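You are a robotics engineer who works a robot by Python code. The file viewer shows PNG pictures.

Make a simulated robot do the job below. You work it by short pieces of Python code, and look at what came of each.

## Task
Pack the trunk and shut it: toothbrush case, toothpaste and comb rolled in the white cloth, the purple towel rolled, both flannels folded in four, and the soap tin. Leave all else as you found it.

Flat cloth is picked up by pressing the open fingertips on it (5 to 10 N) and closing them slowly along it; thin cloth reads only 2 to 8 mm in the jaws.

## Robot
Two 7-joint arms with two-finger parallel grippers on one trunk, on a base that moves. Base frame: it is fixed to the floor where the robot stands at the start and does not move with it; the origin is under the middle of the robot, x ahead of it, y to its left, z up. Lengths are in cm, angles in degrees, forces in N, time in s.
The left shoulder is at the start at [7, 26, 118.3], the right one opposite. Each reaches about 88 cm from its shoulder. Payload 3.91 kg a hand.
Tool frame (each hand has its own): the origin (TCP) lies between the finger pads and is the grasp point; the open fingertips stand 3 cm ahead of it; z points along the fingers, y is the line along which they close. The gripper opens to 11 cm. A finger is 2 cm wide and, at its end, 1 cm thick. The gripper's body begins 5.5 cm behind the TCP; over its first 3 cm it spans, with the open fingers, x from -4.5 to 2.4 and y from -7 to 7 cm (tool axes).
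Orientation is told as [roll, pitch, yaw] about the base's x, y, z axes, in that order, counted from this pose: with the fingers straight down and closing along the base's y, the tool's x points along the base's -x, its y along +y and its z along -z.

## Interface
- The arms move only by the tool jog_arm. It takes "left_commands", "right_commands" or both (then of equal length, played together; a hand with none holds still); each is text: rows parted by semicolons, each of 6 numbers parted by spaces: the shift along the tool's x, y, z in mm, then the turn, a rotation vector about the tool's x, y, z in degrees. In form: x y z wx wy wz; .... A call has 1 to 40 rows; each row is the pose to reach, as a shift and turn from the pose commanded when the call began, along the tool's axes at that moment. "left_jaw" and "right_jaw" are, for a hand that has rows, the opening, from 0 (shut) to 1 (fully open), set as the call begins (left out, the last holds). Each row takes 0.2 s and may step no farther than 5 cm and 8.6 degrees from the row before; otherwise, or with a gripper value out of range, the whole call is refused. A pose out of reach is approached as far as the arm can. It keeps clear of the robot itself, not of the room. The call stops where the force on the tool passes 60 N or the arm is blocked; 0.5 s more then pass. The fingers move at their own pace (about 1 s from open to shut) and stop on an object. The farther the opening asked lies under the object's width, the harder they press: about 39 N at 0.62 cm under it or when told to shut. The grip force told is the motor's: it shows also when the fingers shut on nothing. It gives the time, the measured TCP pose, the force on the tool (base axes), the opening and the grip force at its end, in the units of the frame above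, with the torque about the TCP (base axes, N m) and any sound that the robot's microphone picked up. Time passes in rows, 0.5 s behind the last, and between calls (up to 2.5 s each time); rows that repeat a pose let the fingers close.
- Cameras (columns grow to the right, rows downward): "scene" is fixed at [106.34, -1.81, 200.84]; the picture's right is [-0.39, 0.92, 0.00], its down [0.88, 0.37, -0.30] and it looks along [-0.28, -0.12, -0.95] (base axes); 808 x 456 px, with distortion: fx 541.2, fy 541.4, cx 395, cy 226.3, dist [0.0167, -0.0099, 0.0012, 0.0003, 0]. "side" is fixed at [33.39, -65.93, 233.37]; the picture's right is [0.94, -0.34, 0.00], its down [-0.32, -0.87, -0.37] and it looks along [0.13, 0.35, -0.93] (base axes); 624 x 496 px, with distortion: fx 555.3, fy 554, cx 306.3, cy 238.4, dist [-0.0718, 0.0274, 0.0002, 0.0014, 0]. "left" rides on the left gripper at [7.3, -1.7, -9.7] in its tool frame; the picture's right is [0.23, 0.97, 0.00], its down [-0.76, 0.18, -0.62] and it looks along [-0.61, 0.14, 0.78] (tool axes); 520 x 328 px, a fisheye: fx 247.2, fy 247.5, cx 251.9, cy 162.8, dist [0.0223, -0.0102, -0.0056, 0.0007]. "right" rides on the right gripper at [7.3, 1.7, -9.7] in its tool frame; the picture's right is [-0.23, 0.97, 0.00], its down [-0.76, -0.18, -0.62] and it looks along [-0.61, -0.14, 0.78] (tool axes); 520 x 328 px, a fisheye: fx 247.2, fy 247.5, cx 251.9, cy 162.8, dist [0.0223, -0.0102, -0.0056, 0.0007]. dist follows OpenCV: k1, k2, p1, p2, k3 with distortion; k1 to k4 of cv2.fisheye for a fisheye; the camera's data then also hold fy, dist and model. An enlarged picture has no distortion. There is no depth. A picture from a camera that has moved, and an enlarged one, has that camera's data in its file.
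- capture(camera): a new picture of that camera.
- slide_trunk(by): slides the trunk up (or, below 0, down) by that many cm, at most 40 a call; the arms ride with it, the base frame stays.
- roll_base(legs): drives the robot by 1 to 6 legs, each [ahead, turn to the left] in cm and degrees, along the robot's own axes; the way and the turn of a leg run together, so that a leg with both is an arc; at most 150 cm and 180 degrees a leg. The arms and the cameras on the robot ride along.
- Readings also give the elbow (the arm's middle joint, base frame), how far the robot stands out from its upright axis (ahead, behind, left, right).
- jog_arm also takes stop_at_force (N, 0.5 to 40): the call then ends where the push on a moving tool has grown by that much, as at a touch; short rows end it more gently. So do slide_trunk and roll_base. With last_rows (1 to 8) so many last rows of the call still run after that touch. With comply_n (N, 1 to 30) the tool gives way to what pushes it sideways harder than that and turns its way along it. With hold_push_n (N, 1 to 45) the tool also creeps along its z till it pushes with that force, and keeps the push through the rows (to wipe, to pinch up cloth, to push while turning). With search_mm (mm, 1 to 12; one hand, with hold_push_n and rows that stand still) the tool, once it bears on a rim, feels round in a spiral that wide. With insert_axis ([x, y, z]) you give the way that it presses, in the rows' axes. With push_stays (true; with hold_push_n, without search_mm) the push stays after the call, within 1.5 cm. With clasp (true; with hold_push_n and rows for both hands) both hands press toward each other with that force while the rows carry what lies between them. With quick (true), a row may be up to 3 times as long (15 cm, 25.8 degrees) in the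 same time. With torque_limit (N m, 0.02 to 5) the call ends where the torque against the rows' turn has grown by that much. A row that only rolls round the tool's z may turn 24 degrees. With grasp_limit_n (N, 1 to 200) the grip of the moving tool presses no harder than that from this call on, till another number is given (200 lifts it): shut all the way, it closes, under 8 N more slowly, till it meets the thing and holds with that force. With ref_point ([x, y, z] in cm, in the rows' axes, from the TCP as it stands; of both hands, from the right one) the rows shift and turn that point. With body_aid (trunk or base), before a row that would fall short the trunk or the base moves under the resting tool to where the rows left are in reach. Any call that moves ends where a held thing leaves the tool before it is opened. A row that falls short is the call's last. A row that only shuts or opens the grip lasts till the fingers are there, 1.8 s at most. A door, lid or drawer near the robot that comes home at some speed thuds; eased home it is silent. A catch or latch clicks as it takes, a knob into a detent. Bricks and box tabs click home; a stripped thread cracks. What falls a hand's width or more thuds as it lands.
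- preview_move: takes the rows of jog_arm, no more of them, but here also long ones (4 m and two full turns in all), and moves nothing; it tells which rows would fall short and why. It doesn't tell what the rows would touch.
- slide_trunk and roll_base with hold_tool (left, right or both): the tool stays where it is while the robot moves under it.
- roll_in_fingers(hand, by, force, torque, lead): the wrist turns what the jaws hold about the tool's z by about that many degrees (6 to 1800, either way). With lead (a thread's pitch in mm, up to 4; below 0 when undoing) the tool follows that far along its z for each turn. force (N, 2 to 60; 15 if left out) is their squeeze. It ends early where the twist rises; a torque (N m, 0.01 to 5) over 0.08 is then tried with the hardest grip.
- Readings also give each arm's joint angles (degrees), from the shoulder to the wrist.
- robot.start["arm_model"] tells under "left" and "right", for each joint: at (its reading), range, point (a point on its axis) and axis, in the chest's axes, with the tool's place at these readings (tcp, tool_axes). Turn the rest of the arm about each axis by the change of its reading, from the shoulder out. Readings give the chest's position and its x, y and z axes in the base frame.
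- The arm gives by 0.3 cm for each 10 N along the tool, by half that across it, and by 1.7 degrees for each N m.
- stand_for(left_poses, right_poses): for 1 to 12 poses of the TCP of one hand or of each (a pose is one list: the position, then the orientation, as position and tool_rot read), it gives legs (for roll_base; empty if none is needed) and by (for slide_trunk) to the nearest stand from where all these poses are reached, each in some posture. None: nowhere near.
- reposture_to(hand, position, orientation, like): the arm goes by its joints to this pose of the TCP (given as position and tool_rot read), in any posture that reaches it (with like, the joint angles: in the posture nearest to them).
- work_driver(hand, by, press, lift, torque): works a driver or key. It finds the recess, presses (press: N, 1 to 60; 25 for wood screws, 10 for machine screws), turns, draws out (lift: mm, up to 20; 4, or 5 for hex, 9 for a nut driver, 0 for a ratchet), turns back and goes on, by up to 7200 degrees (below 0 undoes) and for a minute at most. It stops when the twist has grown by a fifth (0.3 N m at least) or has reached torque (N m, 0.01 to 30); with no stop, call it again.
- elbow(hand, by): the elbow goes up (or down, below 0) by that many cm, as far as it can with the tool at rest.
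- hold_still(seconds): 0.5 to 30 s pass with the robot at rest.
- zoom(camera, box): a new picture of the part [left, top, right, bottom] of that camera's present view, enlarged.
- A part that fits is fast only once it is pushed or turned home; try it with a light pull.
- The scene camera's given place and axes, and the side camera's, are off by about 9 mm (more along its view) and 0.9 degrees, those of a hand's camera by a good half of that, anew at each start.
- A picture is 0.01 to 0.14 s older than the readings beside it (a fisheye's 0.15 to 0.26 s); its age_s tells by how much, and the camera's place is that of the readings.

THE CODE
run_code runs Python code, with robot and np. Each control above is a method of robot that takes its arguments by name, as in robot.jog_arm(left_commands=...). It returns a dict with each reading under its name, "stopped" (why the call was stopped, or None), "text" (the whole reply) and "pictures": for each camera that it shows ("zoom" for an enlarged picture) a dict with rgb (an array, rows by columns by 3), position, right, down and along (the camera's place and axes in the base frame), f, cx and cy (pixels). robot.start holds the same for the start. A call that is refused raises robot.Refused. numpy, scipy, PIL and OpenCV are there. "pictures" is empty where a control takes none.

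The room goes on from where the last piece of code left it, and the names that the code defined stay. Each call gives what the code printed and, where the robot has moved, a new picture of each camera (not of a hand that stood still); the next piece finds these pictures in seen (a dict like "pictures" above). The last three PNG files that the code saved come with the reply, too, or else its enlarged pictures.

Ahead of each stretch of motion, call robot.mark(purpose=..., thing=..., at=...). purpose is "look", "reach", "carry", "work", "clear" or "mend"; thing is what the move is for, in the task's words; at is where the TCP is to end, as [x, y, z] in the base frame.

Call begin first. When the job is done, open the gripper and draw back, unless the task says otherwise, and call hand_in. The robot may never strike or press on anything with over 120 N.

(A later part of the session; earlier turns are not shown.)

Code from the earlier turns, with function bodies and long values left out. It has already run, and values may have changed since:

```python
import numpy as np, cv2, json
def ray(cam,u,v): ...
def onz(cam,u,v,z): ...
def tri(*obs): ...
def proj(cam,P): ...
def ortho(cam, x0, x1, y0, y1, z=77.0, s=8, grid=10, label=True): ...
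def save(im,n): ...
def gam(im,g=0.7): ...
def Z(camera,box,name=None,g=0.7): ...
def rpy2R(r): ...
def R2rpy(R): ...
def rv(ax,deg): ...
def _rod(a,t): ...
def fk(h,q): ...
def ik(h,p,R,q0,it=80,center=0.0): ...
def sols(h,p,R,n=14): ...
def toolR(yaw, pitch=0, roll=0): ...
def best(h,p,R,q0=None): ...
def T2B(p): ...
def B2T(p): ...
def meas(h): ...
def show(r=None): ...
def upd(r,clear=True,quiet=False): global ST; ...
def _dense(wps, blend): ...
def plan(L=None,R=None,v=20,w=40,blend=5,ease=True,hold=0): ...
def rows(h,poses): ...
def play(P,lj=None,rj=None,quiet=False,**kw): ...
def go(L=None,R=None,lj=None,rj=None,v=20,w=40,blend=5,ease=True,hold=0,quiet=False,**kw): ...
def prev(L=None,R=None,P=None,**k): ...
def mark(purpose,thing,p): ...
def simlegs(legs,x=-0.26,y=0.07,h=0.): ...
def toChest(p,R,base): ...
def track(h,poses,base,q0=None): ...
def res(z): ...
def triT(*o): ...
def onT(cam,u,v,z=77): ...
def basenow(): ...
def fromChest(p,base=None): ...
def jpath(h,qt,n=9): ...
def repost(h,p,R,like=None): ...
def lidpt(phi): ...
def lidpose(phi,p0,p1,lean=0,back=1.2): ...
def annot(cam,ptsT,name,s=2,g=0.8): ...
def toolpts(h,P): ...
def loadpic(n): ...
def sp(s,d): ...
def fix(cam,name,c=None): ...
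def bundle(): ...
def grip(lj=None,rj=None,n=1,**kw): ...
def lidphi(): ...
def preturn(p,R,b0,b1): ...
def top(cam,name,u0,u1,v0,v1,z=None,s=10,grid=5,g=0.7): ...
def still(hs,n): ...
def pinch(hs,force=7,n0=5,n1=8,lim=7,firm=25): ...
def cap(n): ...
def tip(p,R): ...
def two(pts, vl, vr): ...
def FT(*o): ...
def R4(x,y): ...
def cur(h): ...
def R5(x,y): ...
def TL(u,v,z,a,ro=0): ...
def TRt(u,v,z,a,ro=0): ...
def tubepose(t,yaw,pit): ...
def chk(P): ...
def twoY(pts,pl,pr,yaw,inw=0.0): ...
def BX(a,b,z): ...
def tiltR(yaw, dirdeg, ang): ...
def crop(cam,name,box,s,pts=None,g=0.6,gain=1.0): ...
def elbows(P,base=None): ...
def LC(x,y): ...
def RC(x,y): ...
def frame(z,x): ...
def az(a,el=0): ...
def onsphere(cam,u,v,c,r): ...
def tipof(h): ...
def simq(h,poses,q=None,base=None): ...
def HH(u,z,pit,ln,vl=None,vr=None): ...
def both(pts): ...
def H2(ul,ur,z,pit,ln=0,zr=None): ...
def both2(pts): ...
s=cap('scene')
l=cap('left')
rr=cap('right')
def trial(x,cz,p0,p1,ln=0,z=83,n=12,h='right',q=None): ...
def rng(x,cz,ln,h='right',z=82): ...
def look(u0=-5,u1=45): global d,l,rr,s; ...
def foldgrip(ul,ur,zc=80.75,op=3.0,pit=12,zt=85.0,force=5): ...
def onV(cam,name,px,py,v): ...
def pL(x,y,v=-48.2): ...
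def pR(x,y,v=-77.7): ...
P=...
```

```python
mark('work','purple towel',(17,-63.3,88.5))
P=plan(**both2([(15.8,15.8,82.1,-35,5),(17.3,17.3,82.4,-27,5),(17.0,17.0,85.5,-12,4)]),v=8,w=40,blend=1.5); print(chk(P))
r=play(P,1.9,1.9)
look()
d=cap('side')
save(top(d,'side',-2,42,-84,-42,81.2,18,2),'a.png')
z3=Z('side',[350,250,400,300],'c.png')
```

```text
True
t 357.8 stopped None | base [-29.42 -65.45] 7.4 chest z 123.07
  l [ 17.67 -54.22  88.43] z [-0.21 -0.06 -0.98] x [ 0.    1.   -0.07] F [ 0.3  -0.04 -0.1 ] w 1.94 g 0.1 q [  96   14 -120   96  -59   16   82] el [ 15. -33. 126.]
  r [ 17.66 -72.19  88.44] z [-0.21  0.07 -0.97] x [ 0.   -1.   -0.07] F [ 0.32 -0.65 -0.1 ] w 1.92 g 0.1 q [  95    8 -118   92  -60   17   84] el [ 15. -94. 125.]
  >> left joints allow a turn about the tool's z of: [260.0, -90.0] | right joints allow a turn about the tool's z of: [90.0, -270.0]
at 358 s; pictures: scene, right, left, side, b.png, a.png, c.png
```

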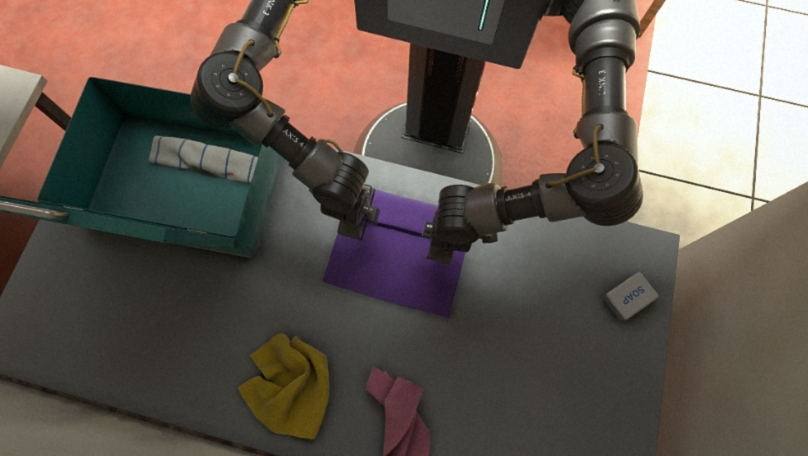

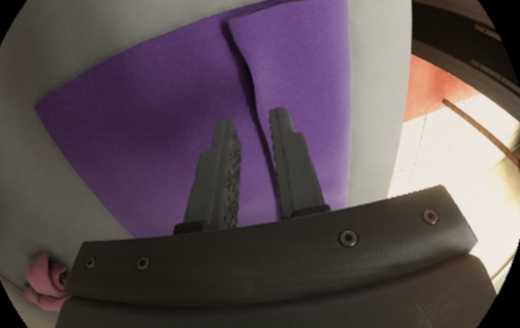

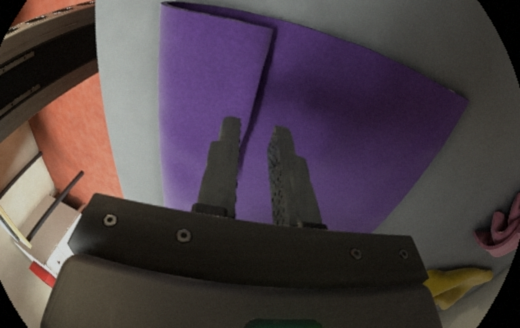

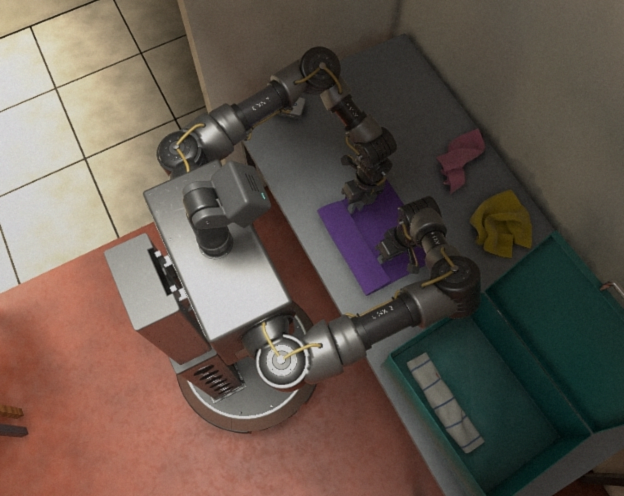

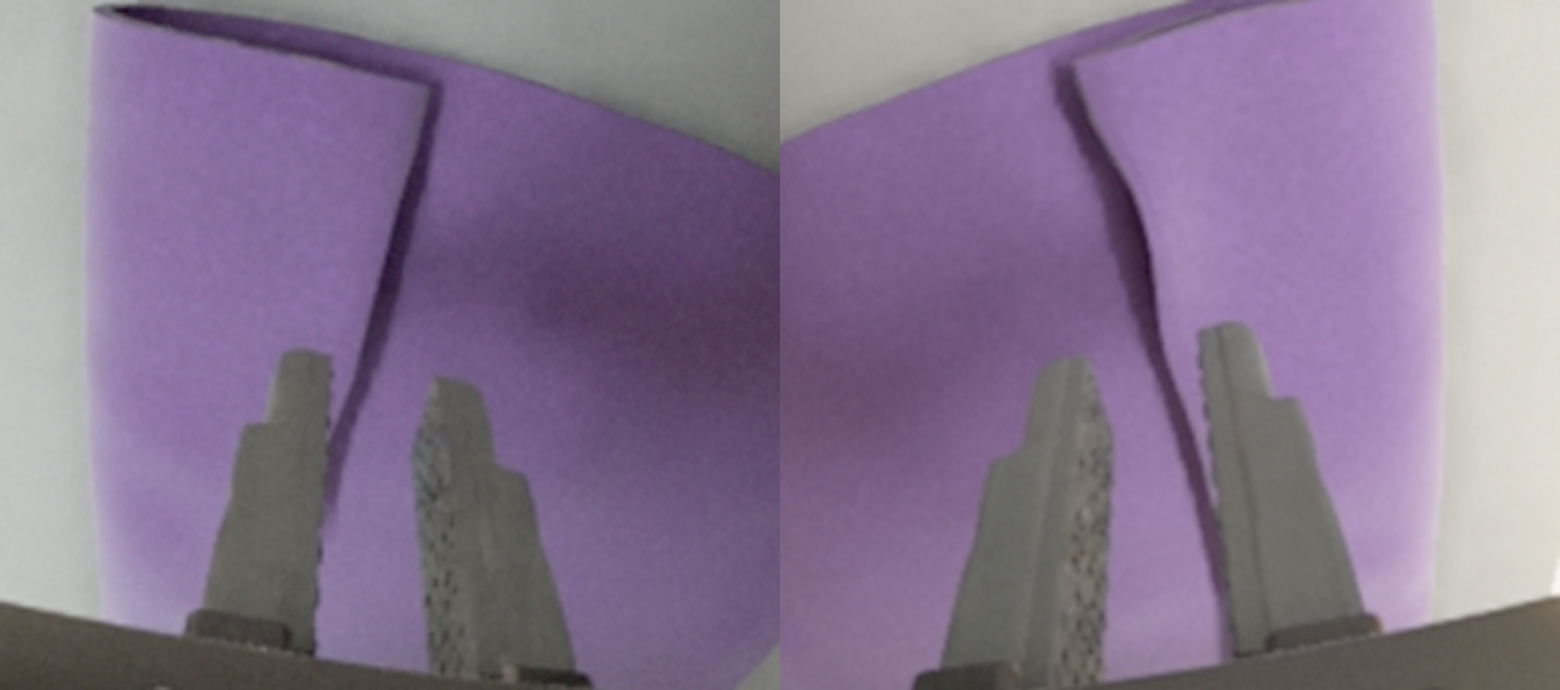

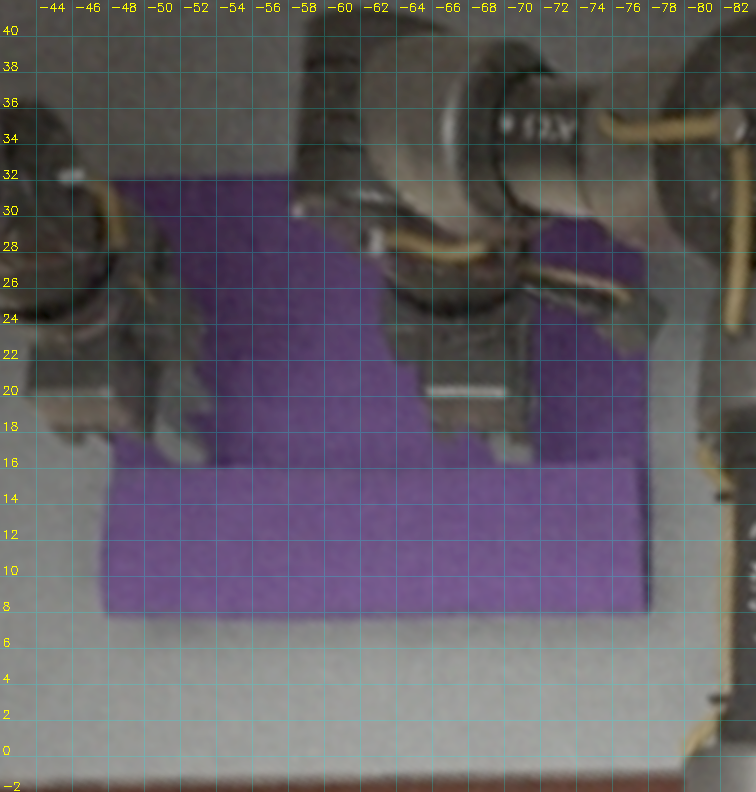

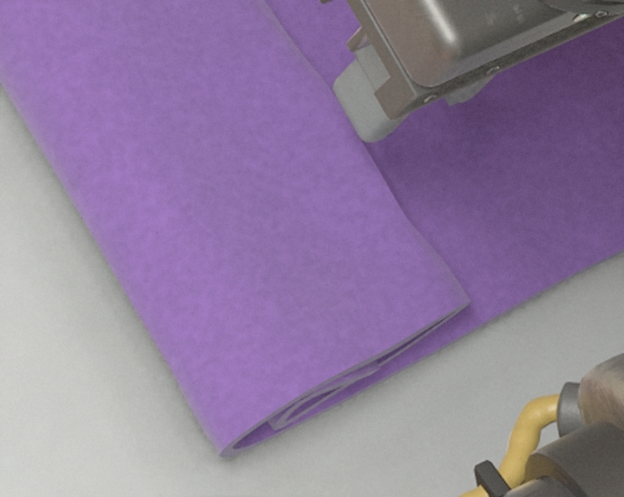

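```python
r=foldgrip(9.8,9.9,zc=81.25,op=3.2,pit=11,zt=85.3,force=5)
look()
z2=Z('scene',[320,160,500,270],'c.png')
```

```text
True
contact 0.9 1.9
pressed [('left', np.float64(84.12), 1.8), ('right', np.float64(84.0), 2.9)]
closed [('left', np.float64(83.89), 5.4, 1.25, 4.6), ('right', np.float64(83.95), 5.9, 1.5, 3.5)]
at 364 s; pictures: scene, right, left, side, b.png, c.png
```

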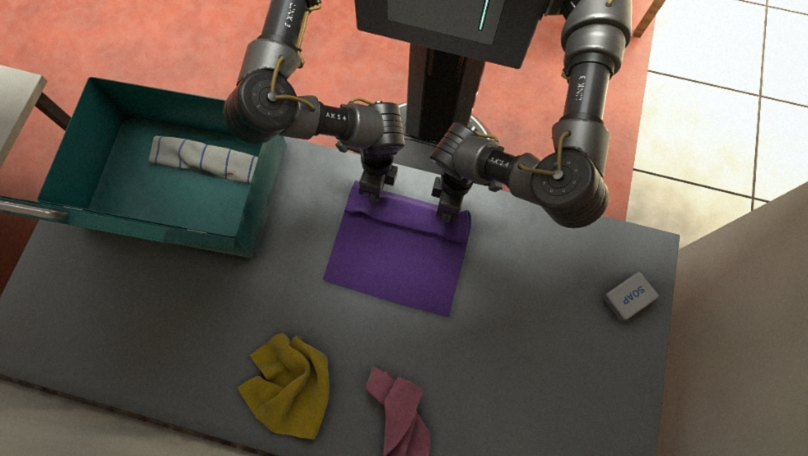

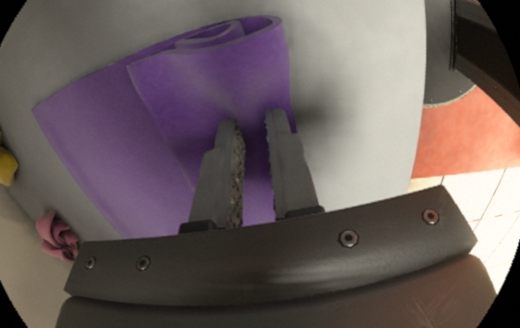

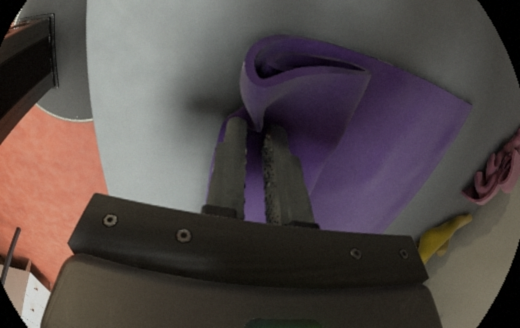

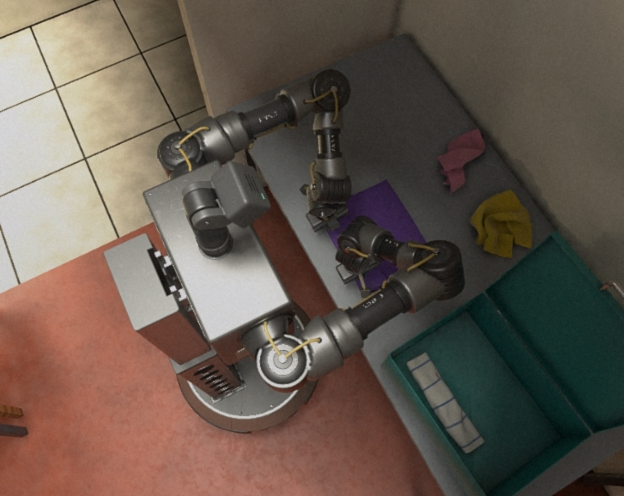

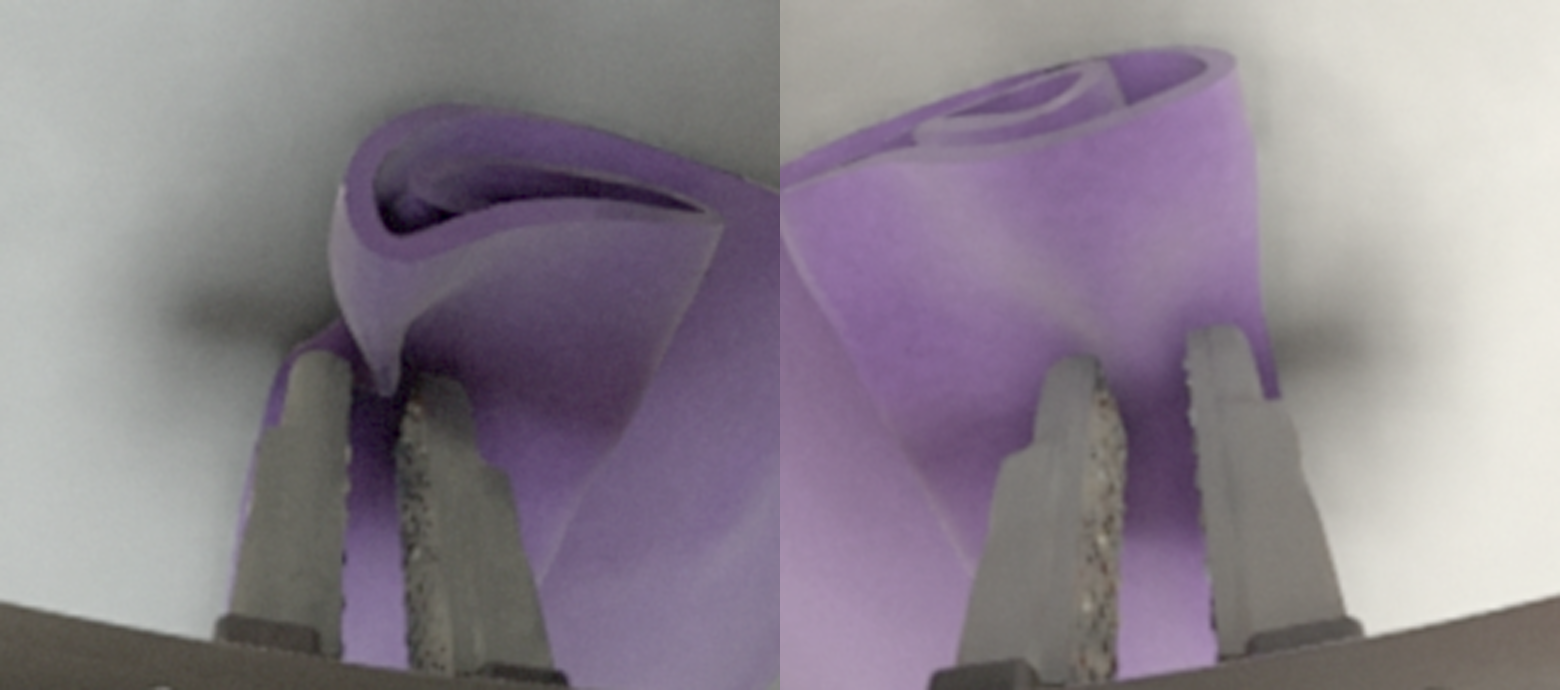

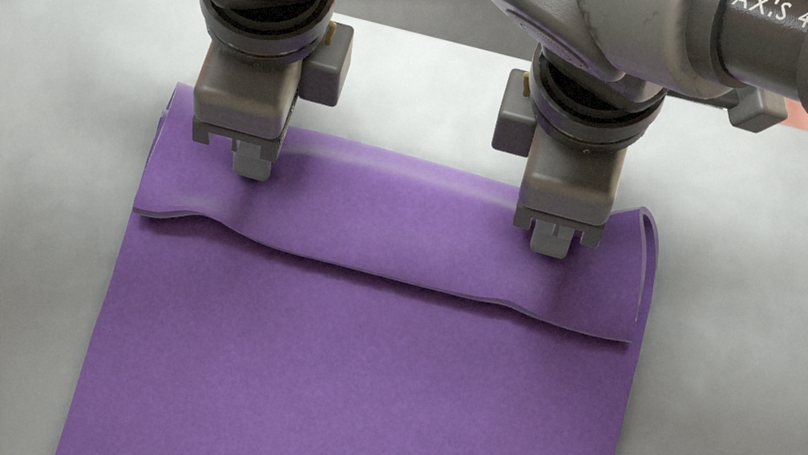

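```python
r=grip(0,0,5,grasp_limit_n=16)
look()
```

```text
t 365.3 stopped None | base [-29.43 -65.45] 7.4 chest z 122.98
  l [  9.1  -54.47  84.08] z [ 0.2  -0.01 -0.98] x [-0.    1.   -0.01] F [ 0.27 -1.04  5.5 ] w 0.59 g 16.6 q [  91    8 -124  124  -64  -28  113] el [ 15. -37. 122.]
  r [  9.28 -71.96  84.25] z [ 0.2   0.   -0.98] x [ 0. -1. -0.] F [ 0.25 -0.44  8.4 ] w 1.01 g 13.4 q [  92    0 -123  119  -65  -24  116] el [ 15. -89. 122.]
  >> left joints allow a turn about the tool's z of: [280.0, -60.0] | right joints allow a turn about the tool's z of: [60.0, -290.0]
at 365 s; pictures: scene, right, left, side, b.png
```

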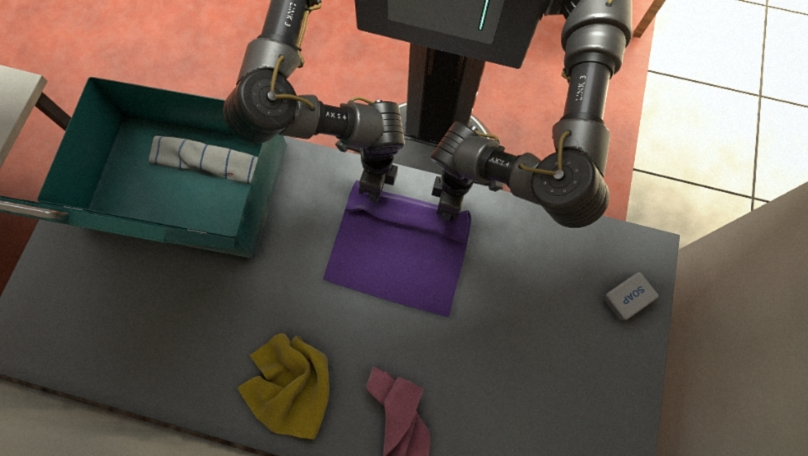

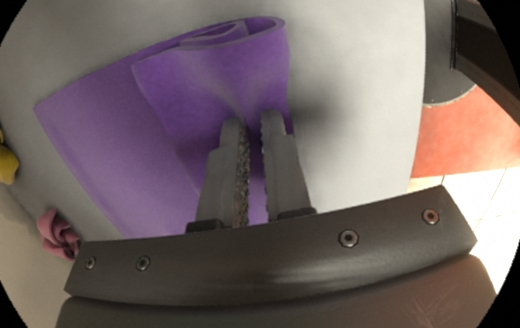

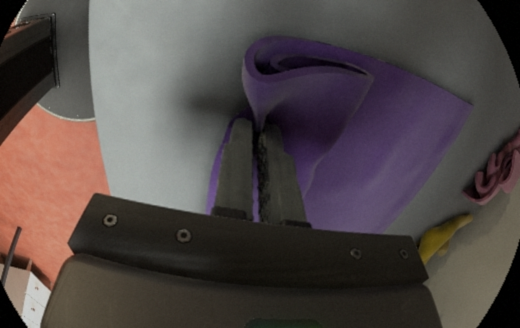

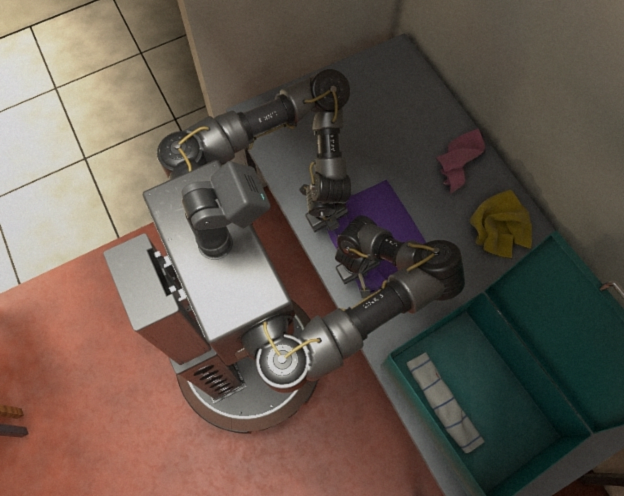

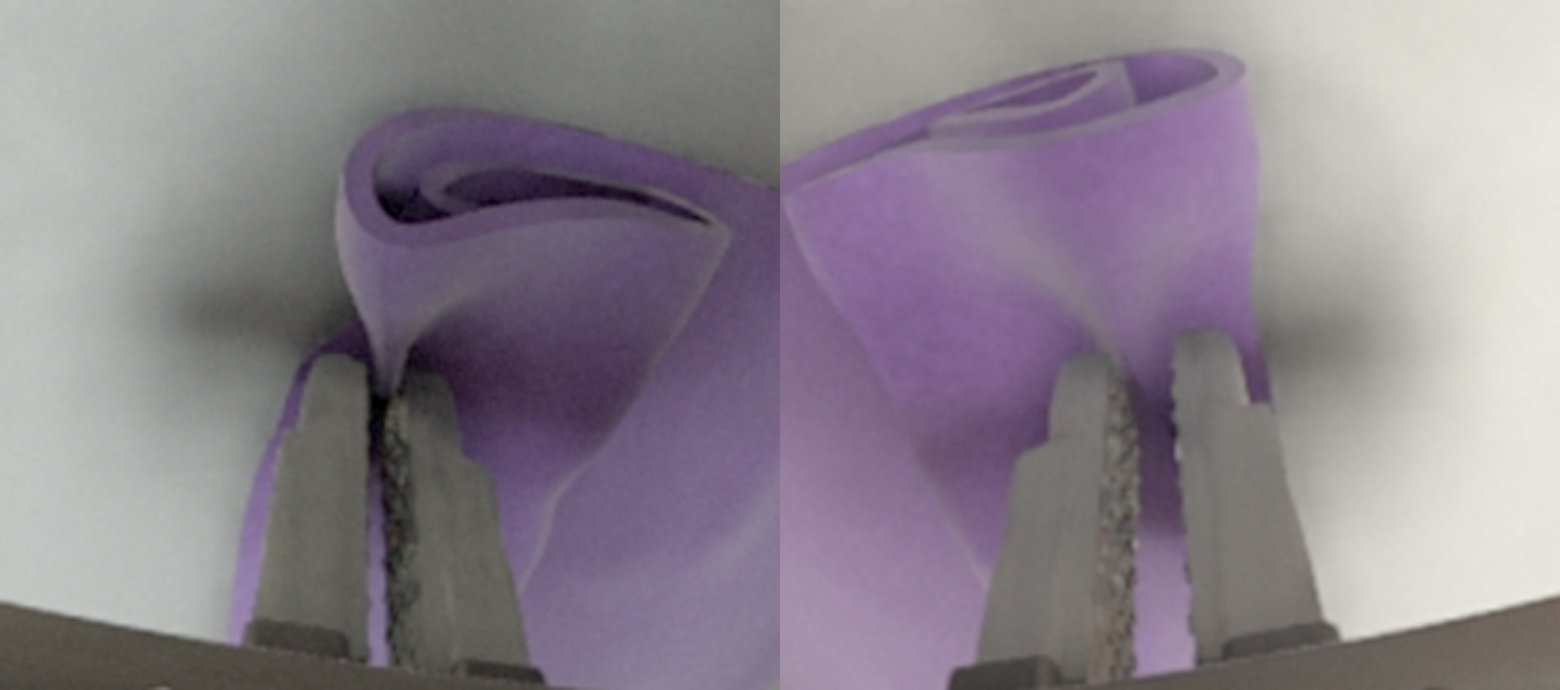

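```python
mark('work','purple towel',(9,-63.3,86))
P=plan(**both2([(9.3,9.4,83.2,2,0)]),v=3,w=20,blend=1.5)
r=play(P,0,0,grasp_limit_n=24)
look()
```

```text
t 367.0 stopped None | base [-29.42 -65.45] 7.4 chest z 122.98
  l [  9.38 -54.39  86.15] z [ 0.03  0.01 -1.  ] x [-0.    1.    0.01] F [ 0.39 -0.86 -0.4 ] w 0.47 g 22.0 q [  94   11 -121  121  -63  -13  106] el [ 15. -35. 124.]
  r [  9.33 -72.01  86.19] z [ 0.03  0.   -1.  ] x [ 0. -1. -0.] F [ 0.19 -0.13 -0.4 ] w 0.67 g 21.4 q [  94    4 -119  116  -63  -10  109] el [ 15. -92. 124.]
  >> left joints allow a turn about the tool's z of: [280.0, -60.0] | right joints allow a turn about the tool's z of: [60.0, -280.0]
at 367 s; pictures: scene, right, left, side, b.png
```

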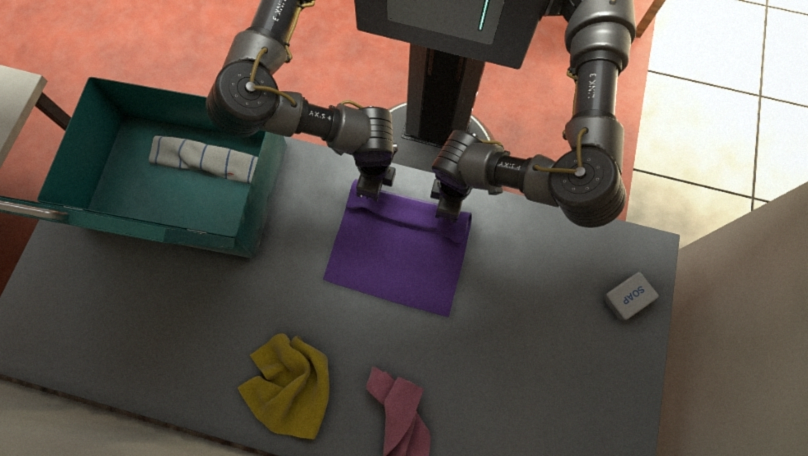

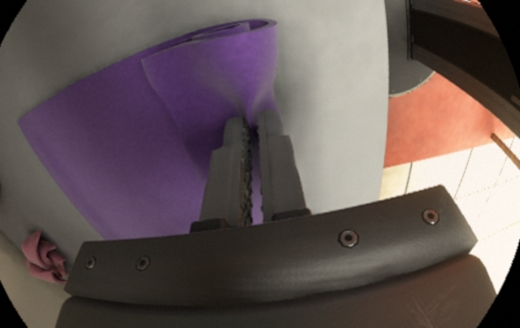

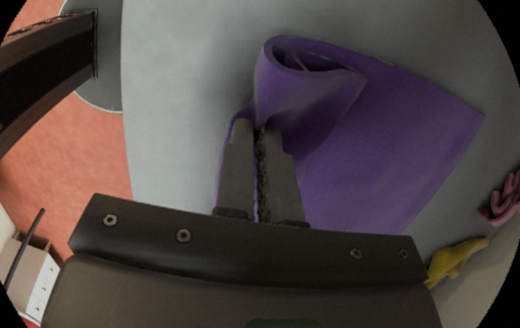

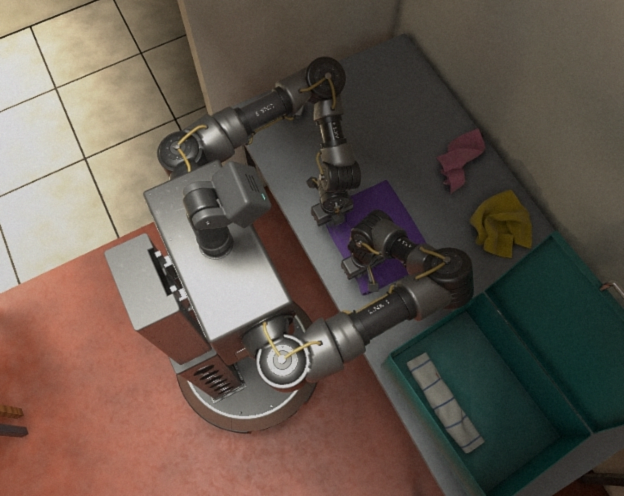

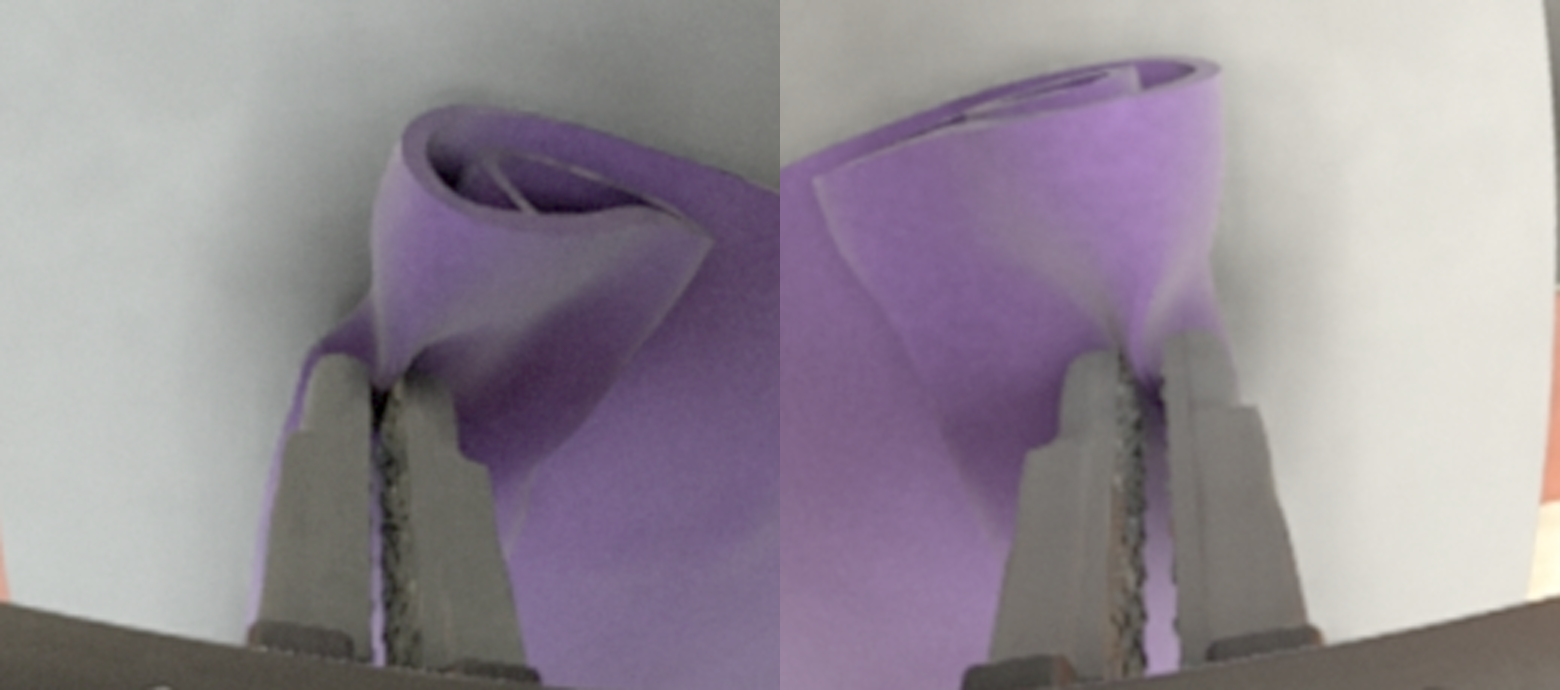

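```python
mark('work','purple towel',(9,-63.3,89))
P=plan(**both2([(7.2,7.2,86.2,-22,3),(4.8,4.8,88.5,-50,5),(5.3,5.3,88.4,-61,5),(6.5,6.5,87.6,-60,5)]),v=8,w=40,blend=1.5); print(chk(P))
r=play(P,0,0,grasp_limit_n=22)
look()
z1=Z('side',[295,180,425,310],'a.png')
z2=Z('scene',[320,160,500,270],'c.png')
```

```text
True
t 369.7 stopped None | base [-29.43 -65.45] 7.4 chest z 123.04
  l [  9.13 -54.24  89.08] z [-0.87 -0.04 -0.5 ] x [ 0.    1.   -0.09] F [ 0.71 -0.7   0.  ] w 0.36 g 22.7 q [  90    0 -136   73  -69   70   58] el [ 15. -42. 121.]
  r [  9.1  -72.16  89.09] z [-0.86  0.05 -0.5 ] x [-0.   -1.   -0.08] F [ 0.34 -0.45 -0.3 ] w 0.51 g 20.7 q [  89   -6 -134   69  -67   72   62] el [ 15. -86. 120.]
  >> left joints allow a turn about the tool's z of: [250.0, -120.0] | right joints allow a turn about the tool's z of: [120.0, -260.0]
at 371 s; pictures: scene, right, left, side, b.png, a.png, c.png
```

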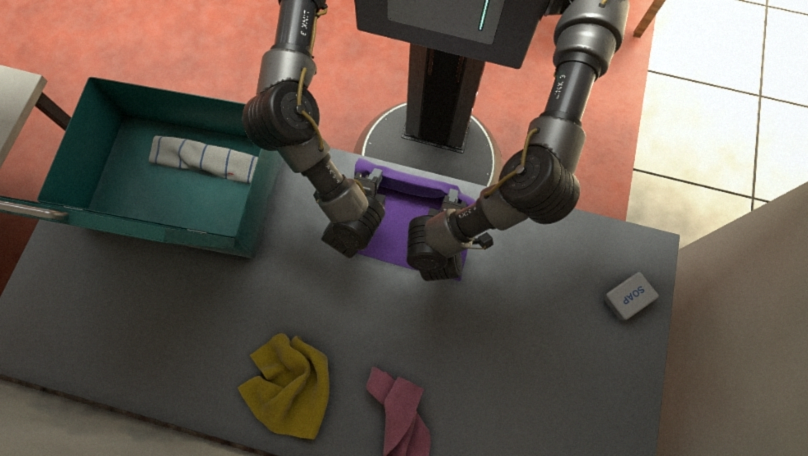

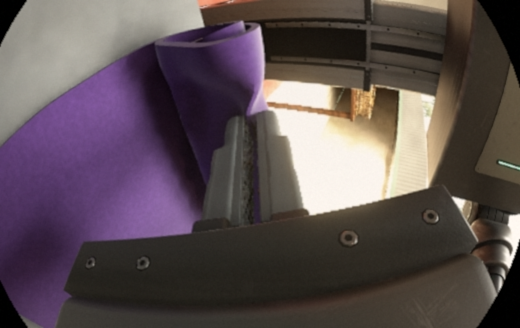

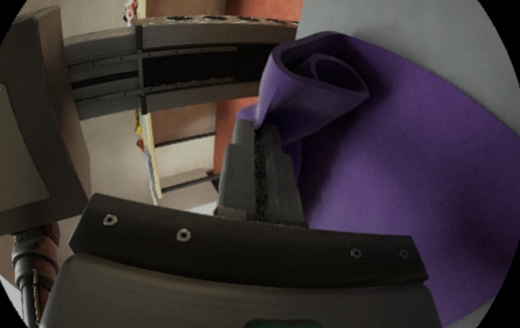

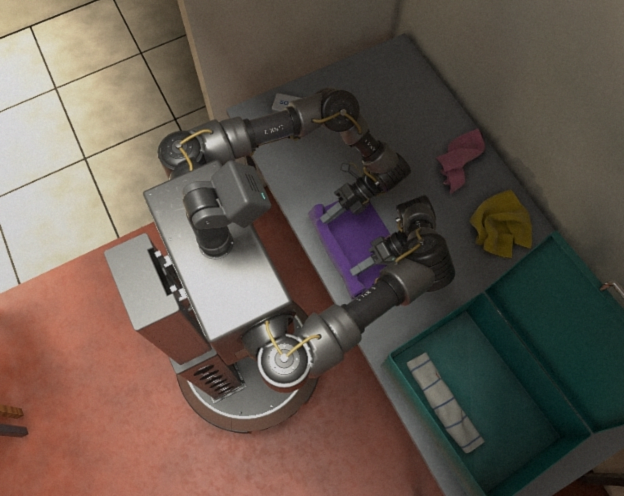

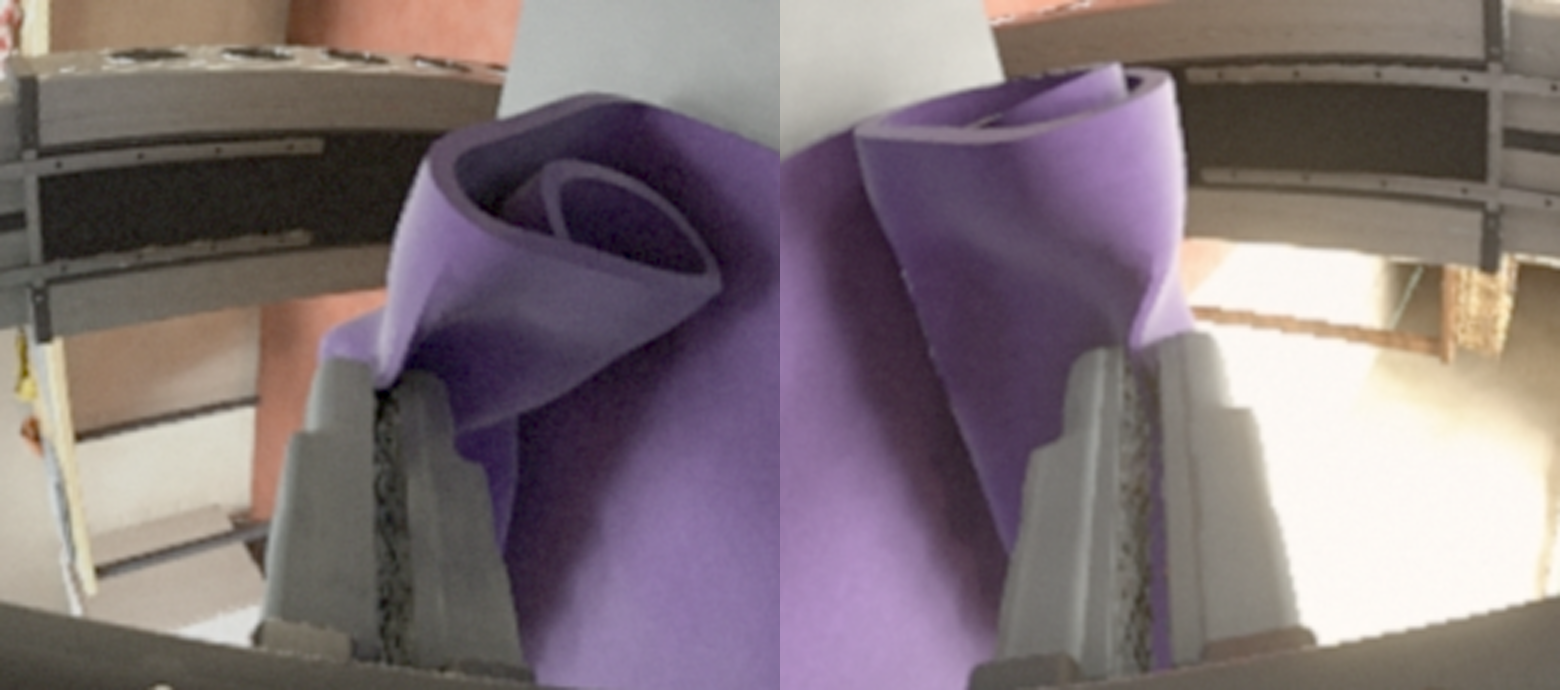

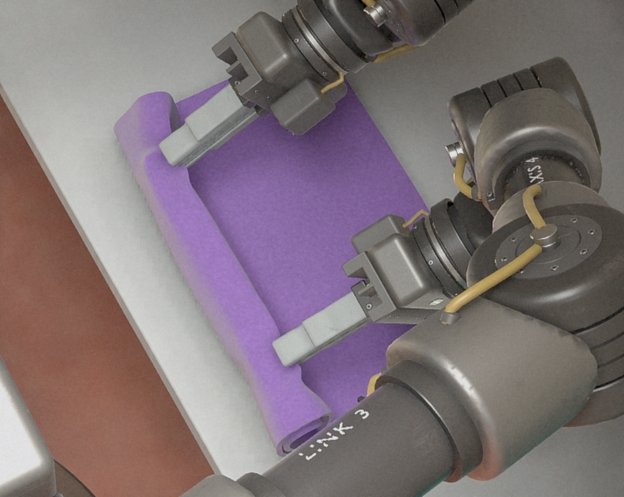

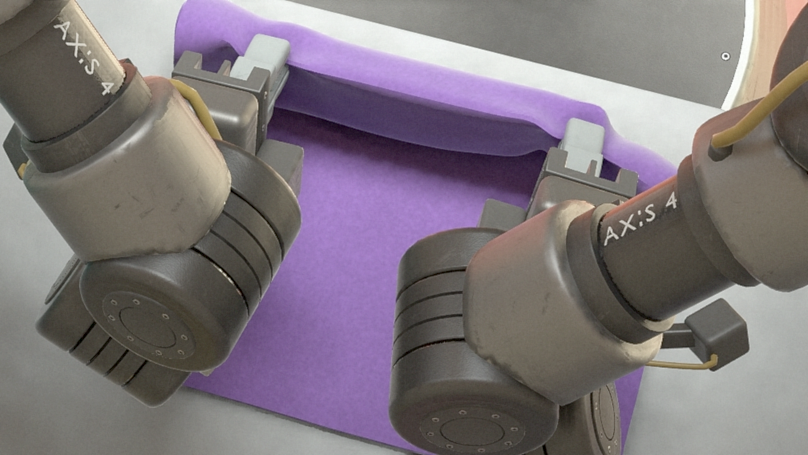

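```python
fe=onT(fix(z2,'scene'),380,426,80.4); print('far edge',fe)
bp=fe[0]-26.7; ue=bp+2*7.6-0.8-0.6; print(bp,ue)
mark('work','purple towel',(ue+2,-63.3,85))
P=plan(**both2([(6.3,6.3,86.2,-60,5),(7.6,7.6,85.8,-57,5),(ue-1.6,ue-1.6,84.6,-53,5),(ue,ue,83.3,-49,5)]),v=6,w=35,blend=1.5); print(chk(P))
r=play(P)
look()
z1=Z('side',[295,180,425,310],'a.png')
z2=Z('scene',[320,160,500,270],'c.png')
```

```text
far edge [ 23.34 -60.94  80.4 ]
-3.3622373697397165 10.437762630260282
True
t 372.6 stopped None | base [-29.42 -65.45] 7.4 chest z 123.04
  l [ 12.64 -54.22  85.31] z [-0.75 -0.06 -0.66] x [ 0.    1.   -0.08] F [ 0.46 -0.36  0.1 ] w 0.36 g 22.0 q [  88    1 -134   69  -66   60   60] el [ 15. -41. 120.]
  r [ 12.68 -72.18  85.22] z [-0.76  0.06 -0.65] x [-0.   -1.   -0.09] F [ 0.34 -0.45 -0.4 ] w 0.51 g 20.5 q [  87   -6 -135   63  -64   64   62] el [ 14. -86. 119.]
  >> left joints allow a turn about the tool's z of: [250.0, -120.0] | right joints allow a turn about the tool's z of: [120.0, -250.0]
at 373 s; pictures: scene, right, left, side, b.png, a.png, c.png
```

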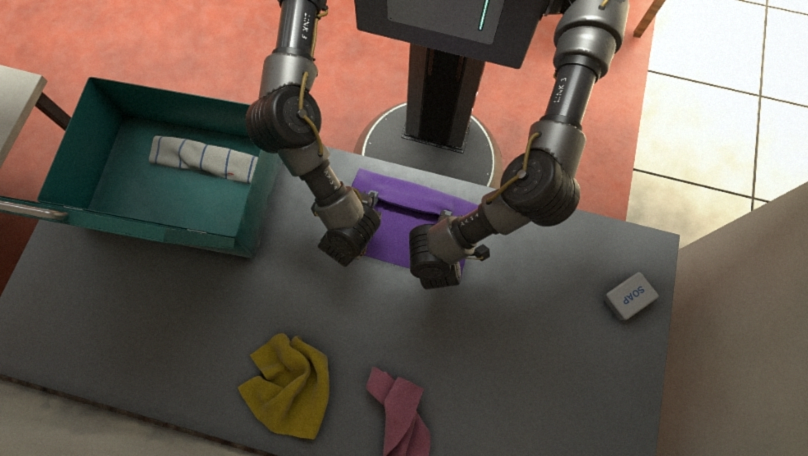

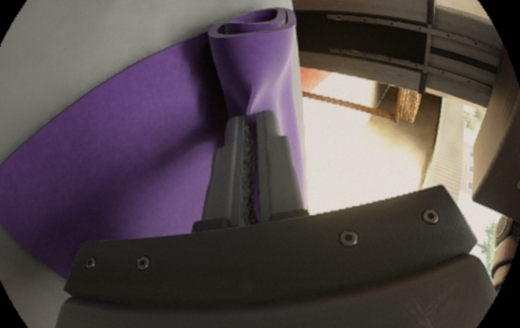

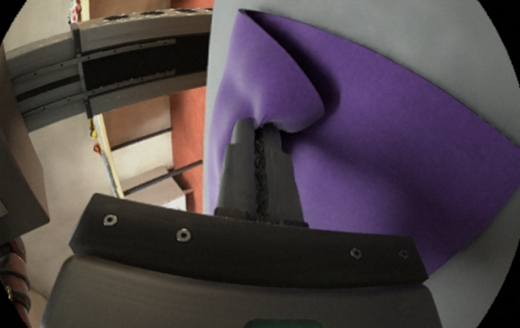

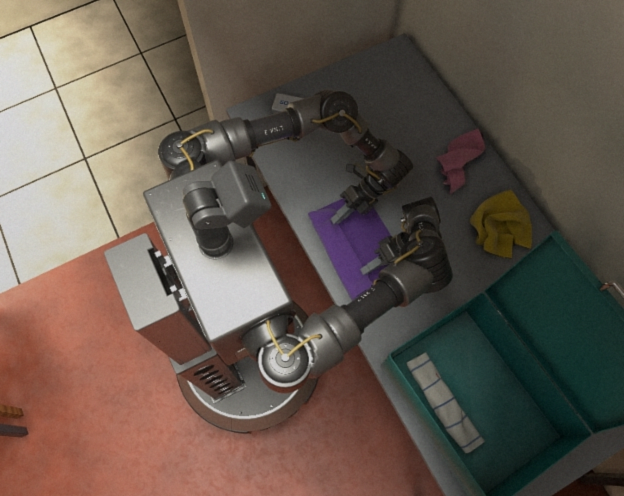

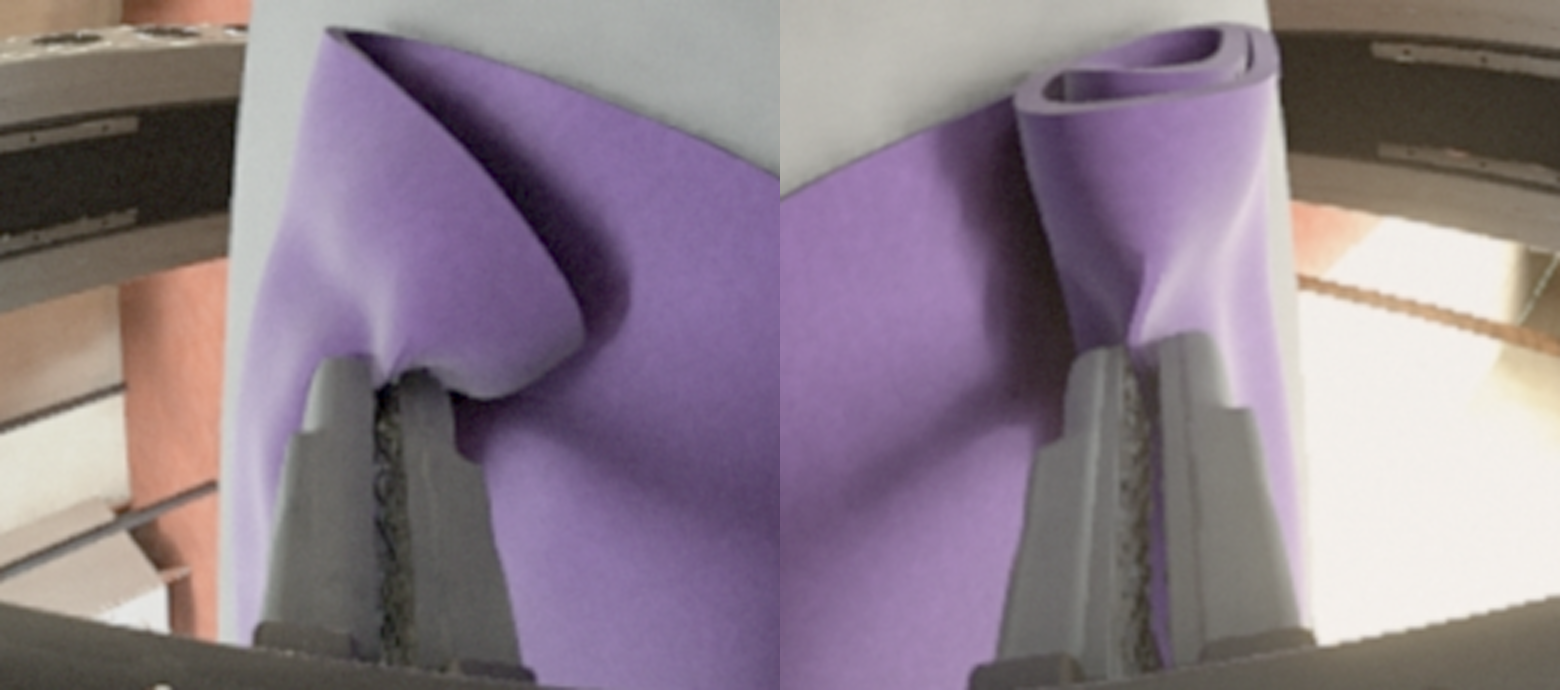

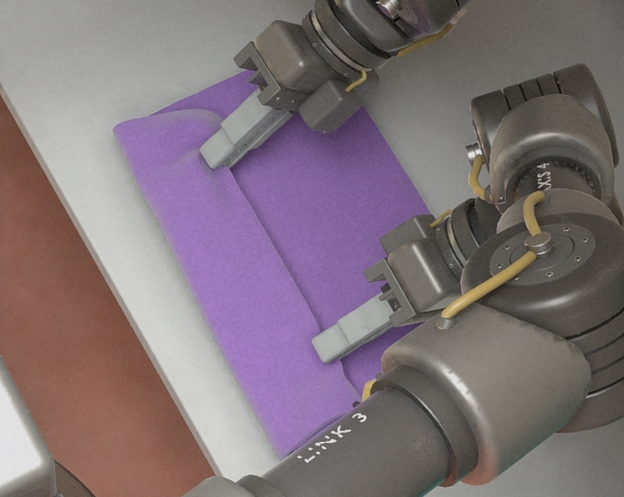

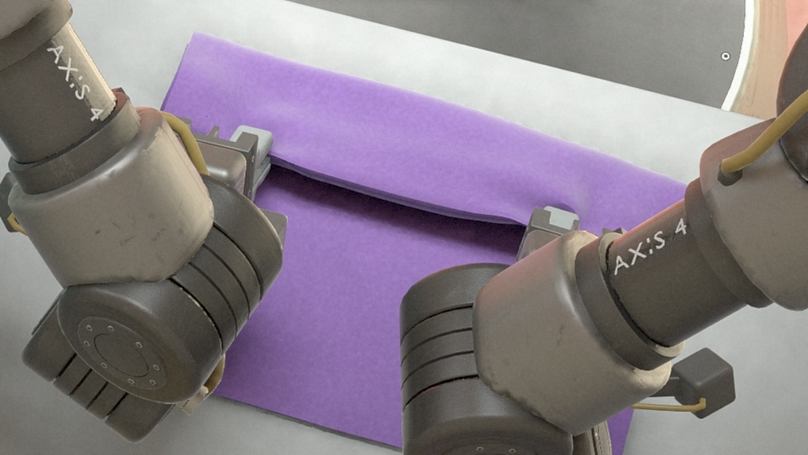

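```python
mark('work','purple towel',(14,-63.3,89))
P=plan(**both2([(11.4,11.2,82.7,-46,5)]),v=5,w=40,blend=1.5); r=play(P,quiet=True)
P=plan(**both2([(12.3,12.1,82.5,-40,5),(14.0,13.8,82.7,-30,5),(13.8,13.8,86.3,-12,4)]),v=7,w=40,blend=1.5); print(chk(P))
r=play(P,1.9,1.9)
look()
d=cap('side')
save(top(d,'side',-4,30,-84,-42,81.6,20,2),'a.png')
z3=Z('side',[340,255,390,305],'c.png')
```

```text
True
t 375.7 stopped None | base [-29.42 -65.45] 7.4 chest z 123.38
  l [ 14.45 -54.16  89.23] z [-0.21 -0.07 -0.98] x [ 0.    1.   -0.07] F [ 0.3  -0.04  0.1 ] w 1.86 g 0.1 q [  97   15 -120  105  -58   12   87] el [ 14. -32. 127.]
  r [ 14.41 -72.18  89.21] z [-0.21  0.07 -0.98] x [ 0.   -1.   -0.07] F [ 0.27 -1.04 -0.2 ] w 1.9 g 0.1 q [  96    9 -117  100  -59   13   90] el [ 15. -95. 126.]
  >> left joints allow a turn about the tool's z of: [270.0, -90.0] | right joints allow a turn about the tool's z of: [80.0, -270.0]
at 376 s; pictures: scene, right, left, side, b.png, a.png, c.png
```

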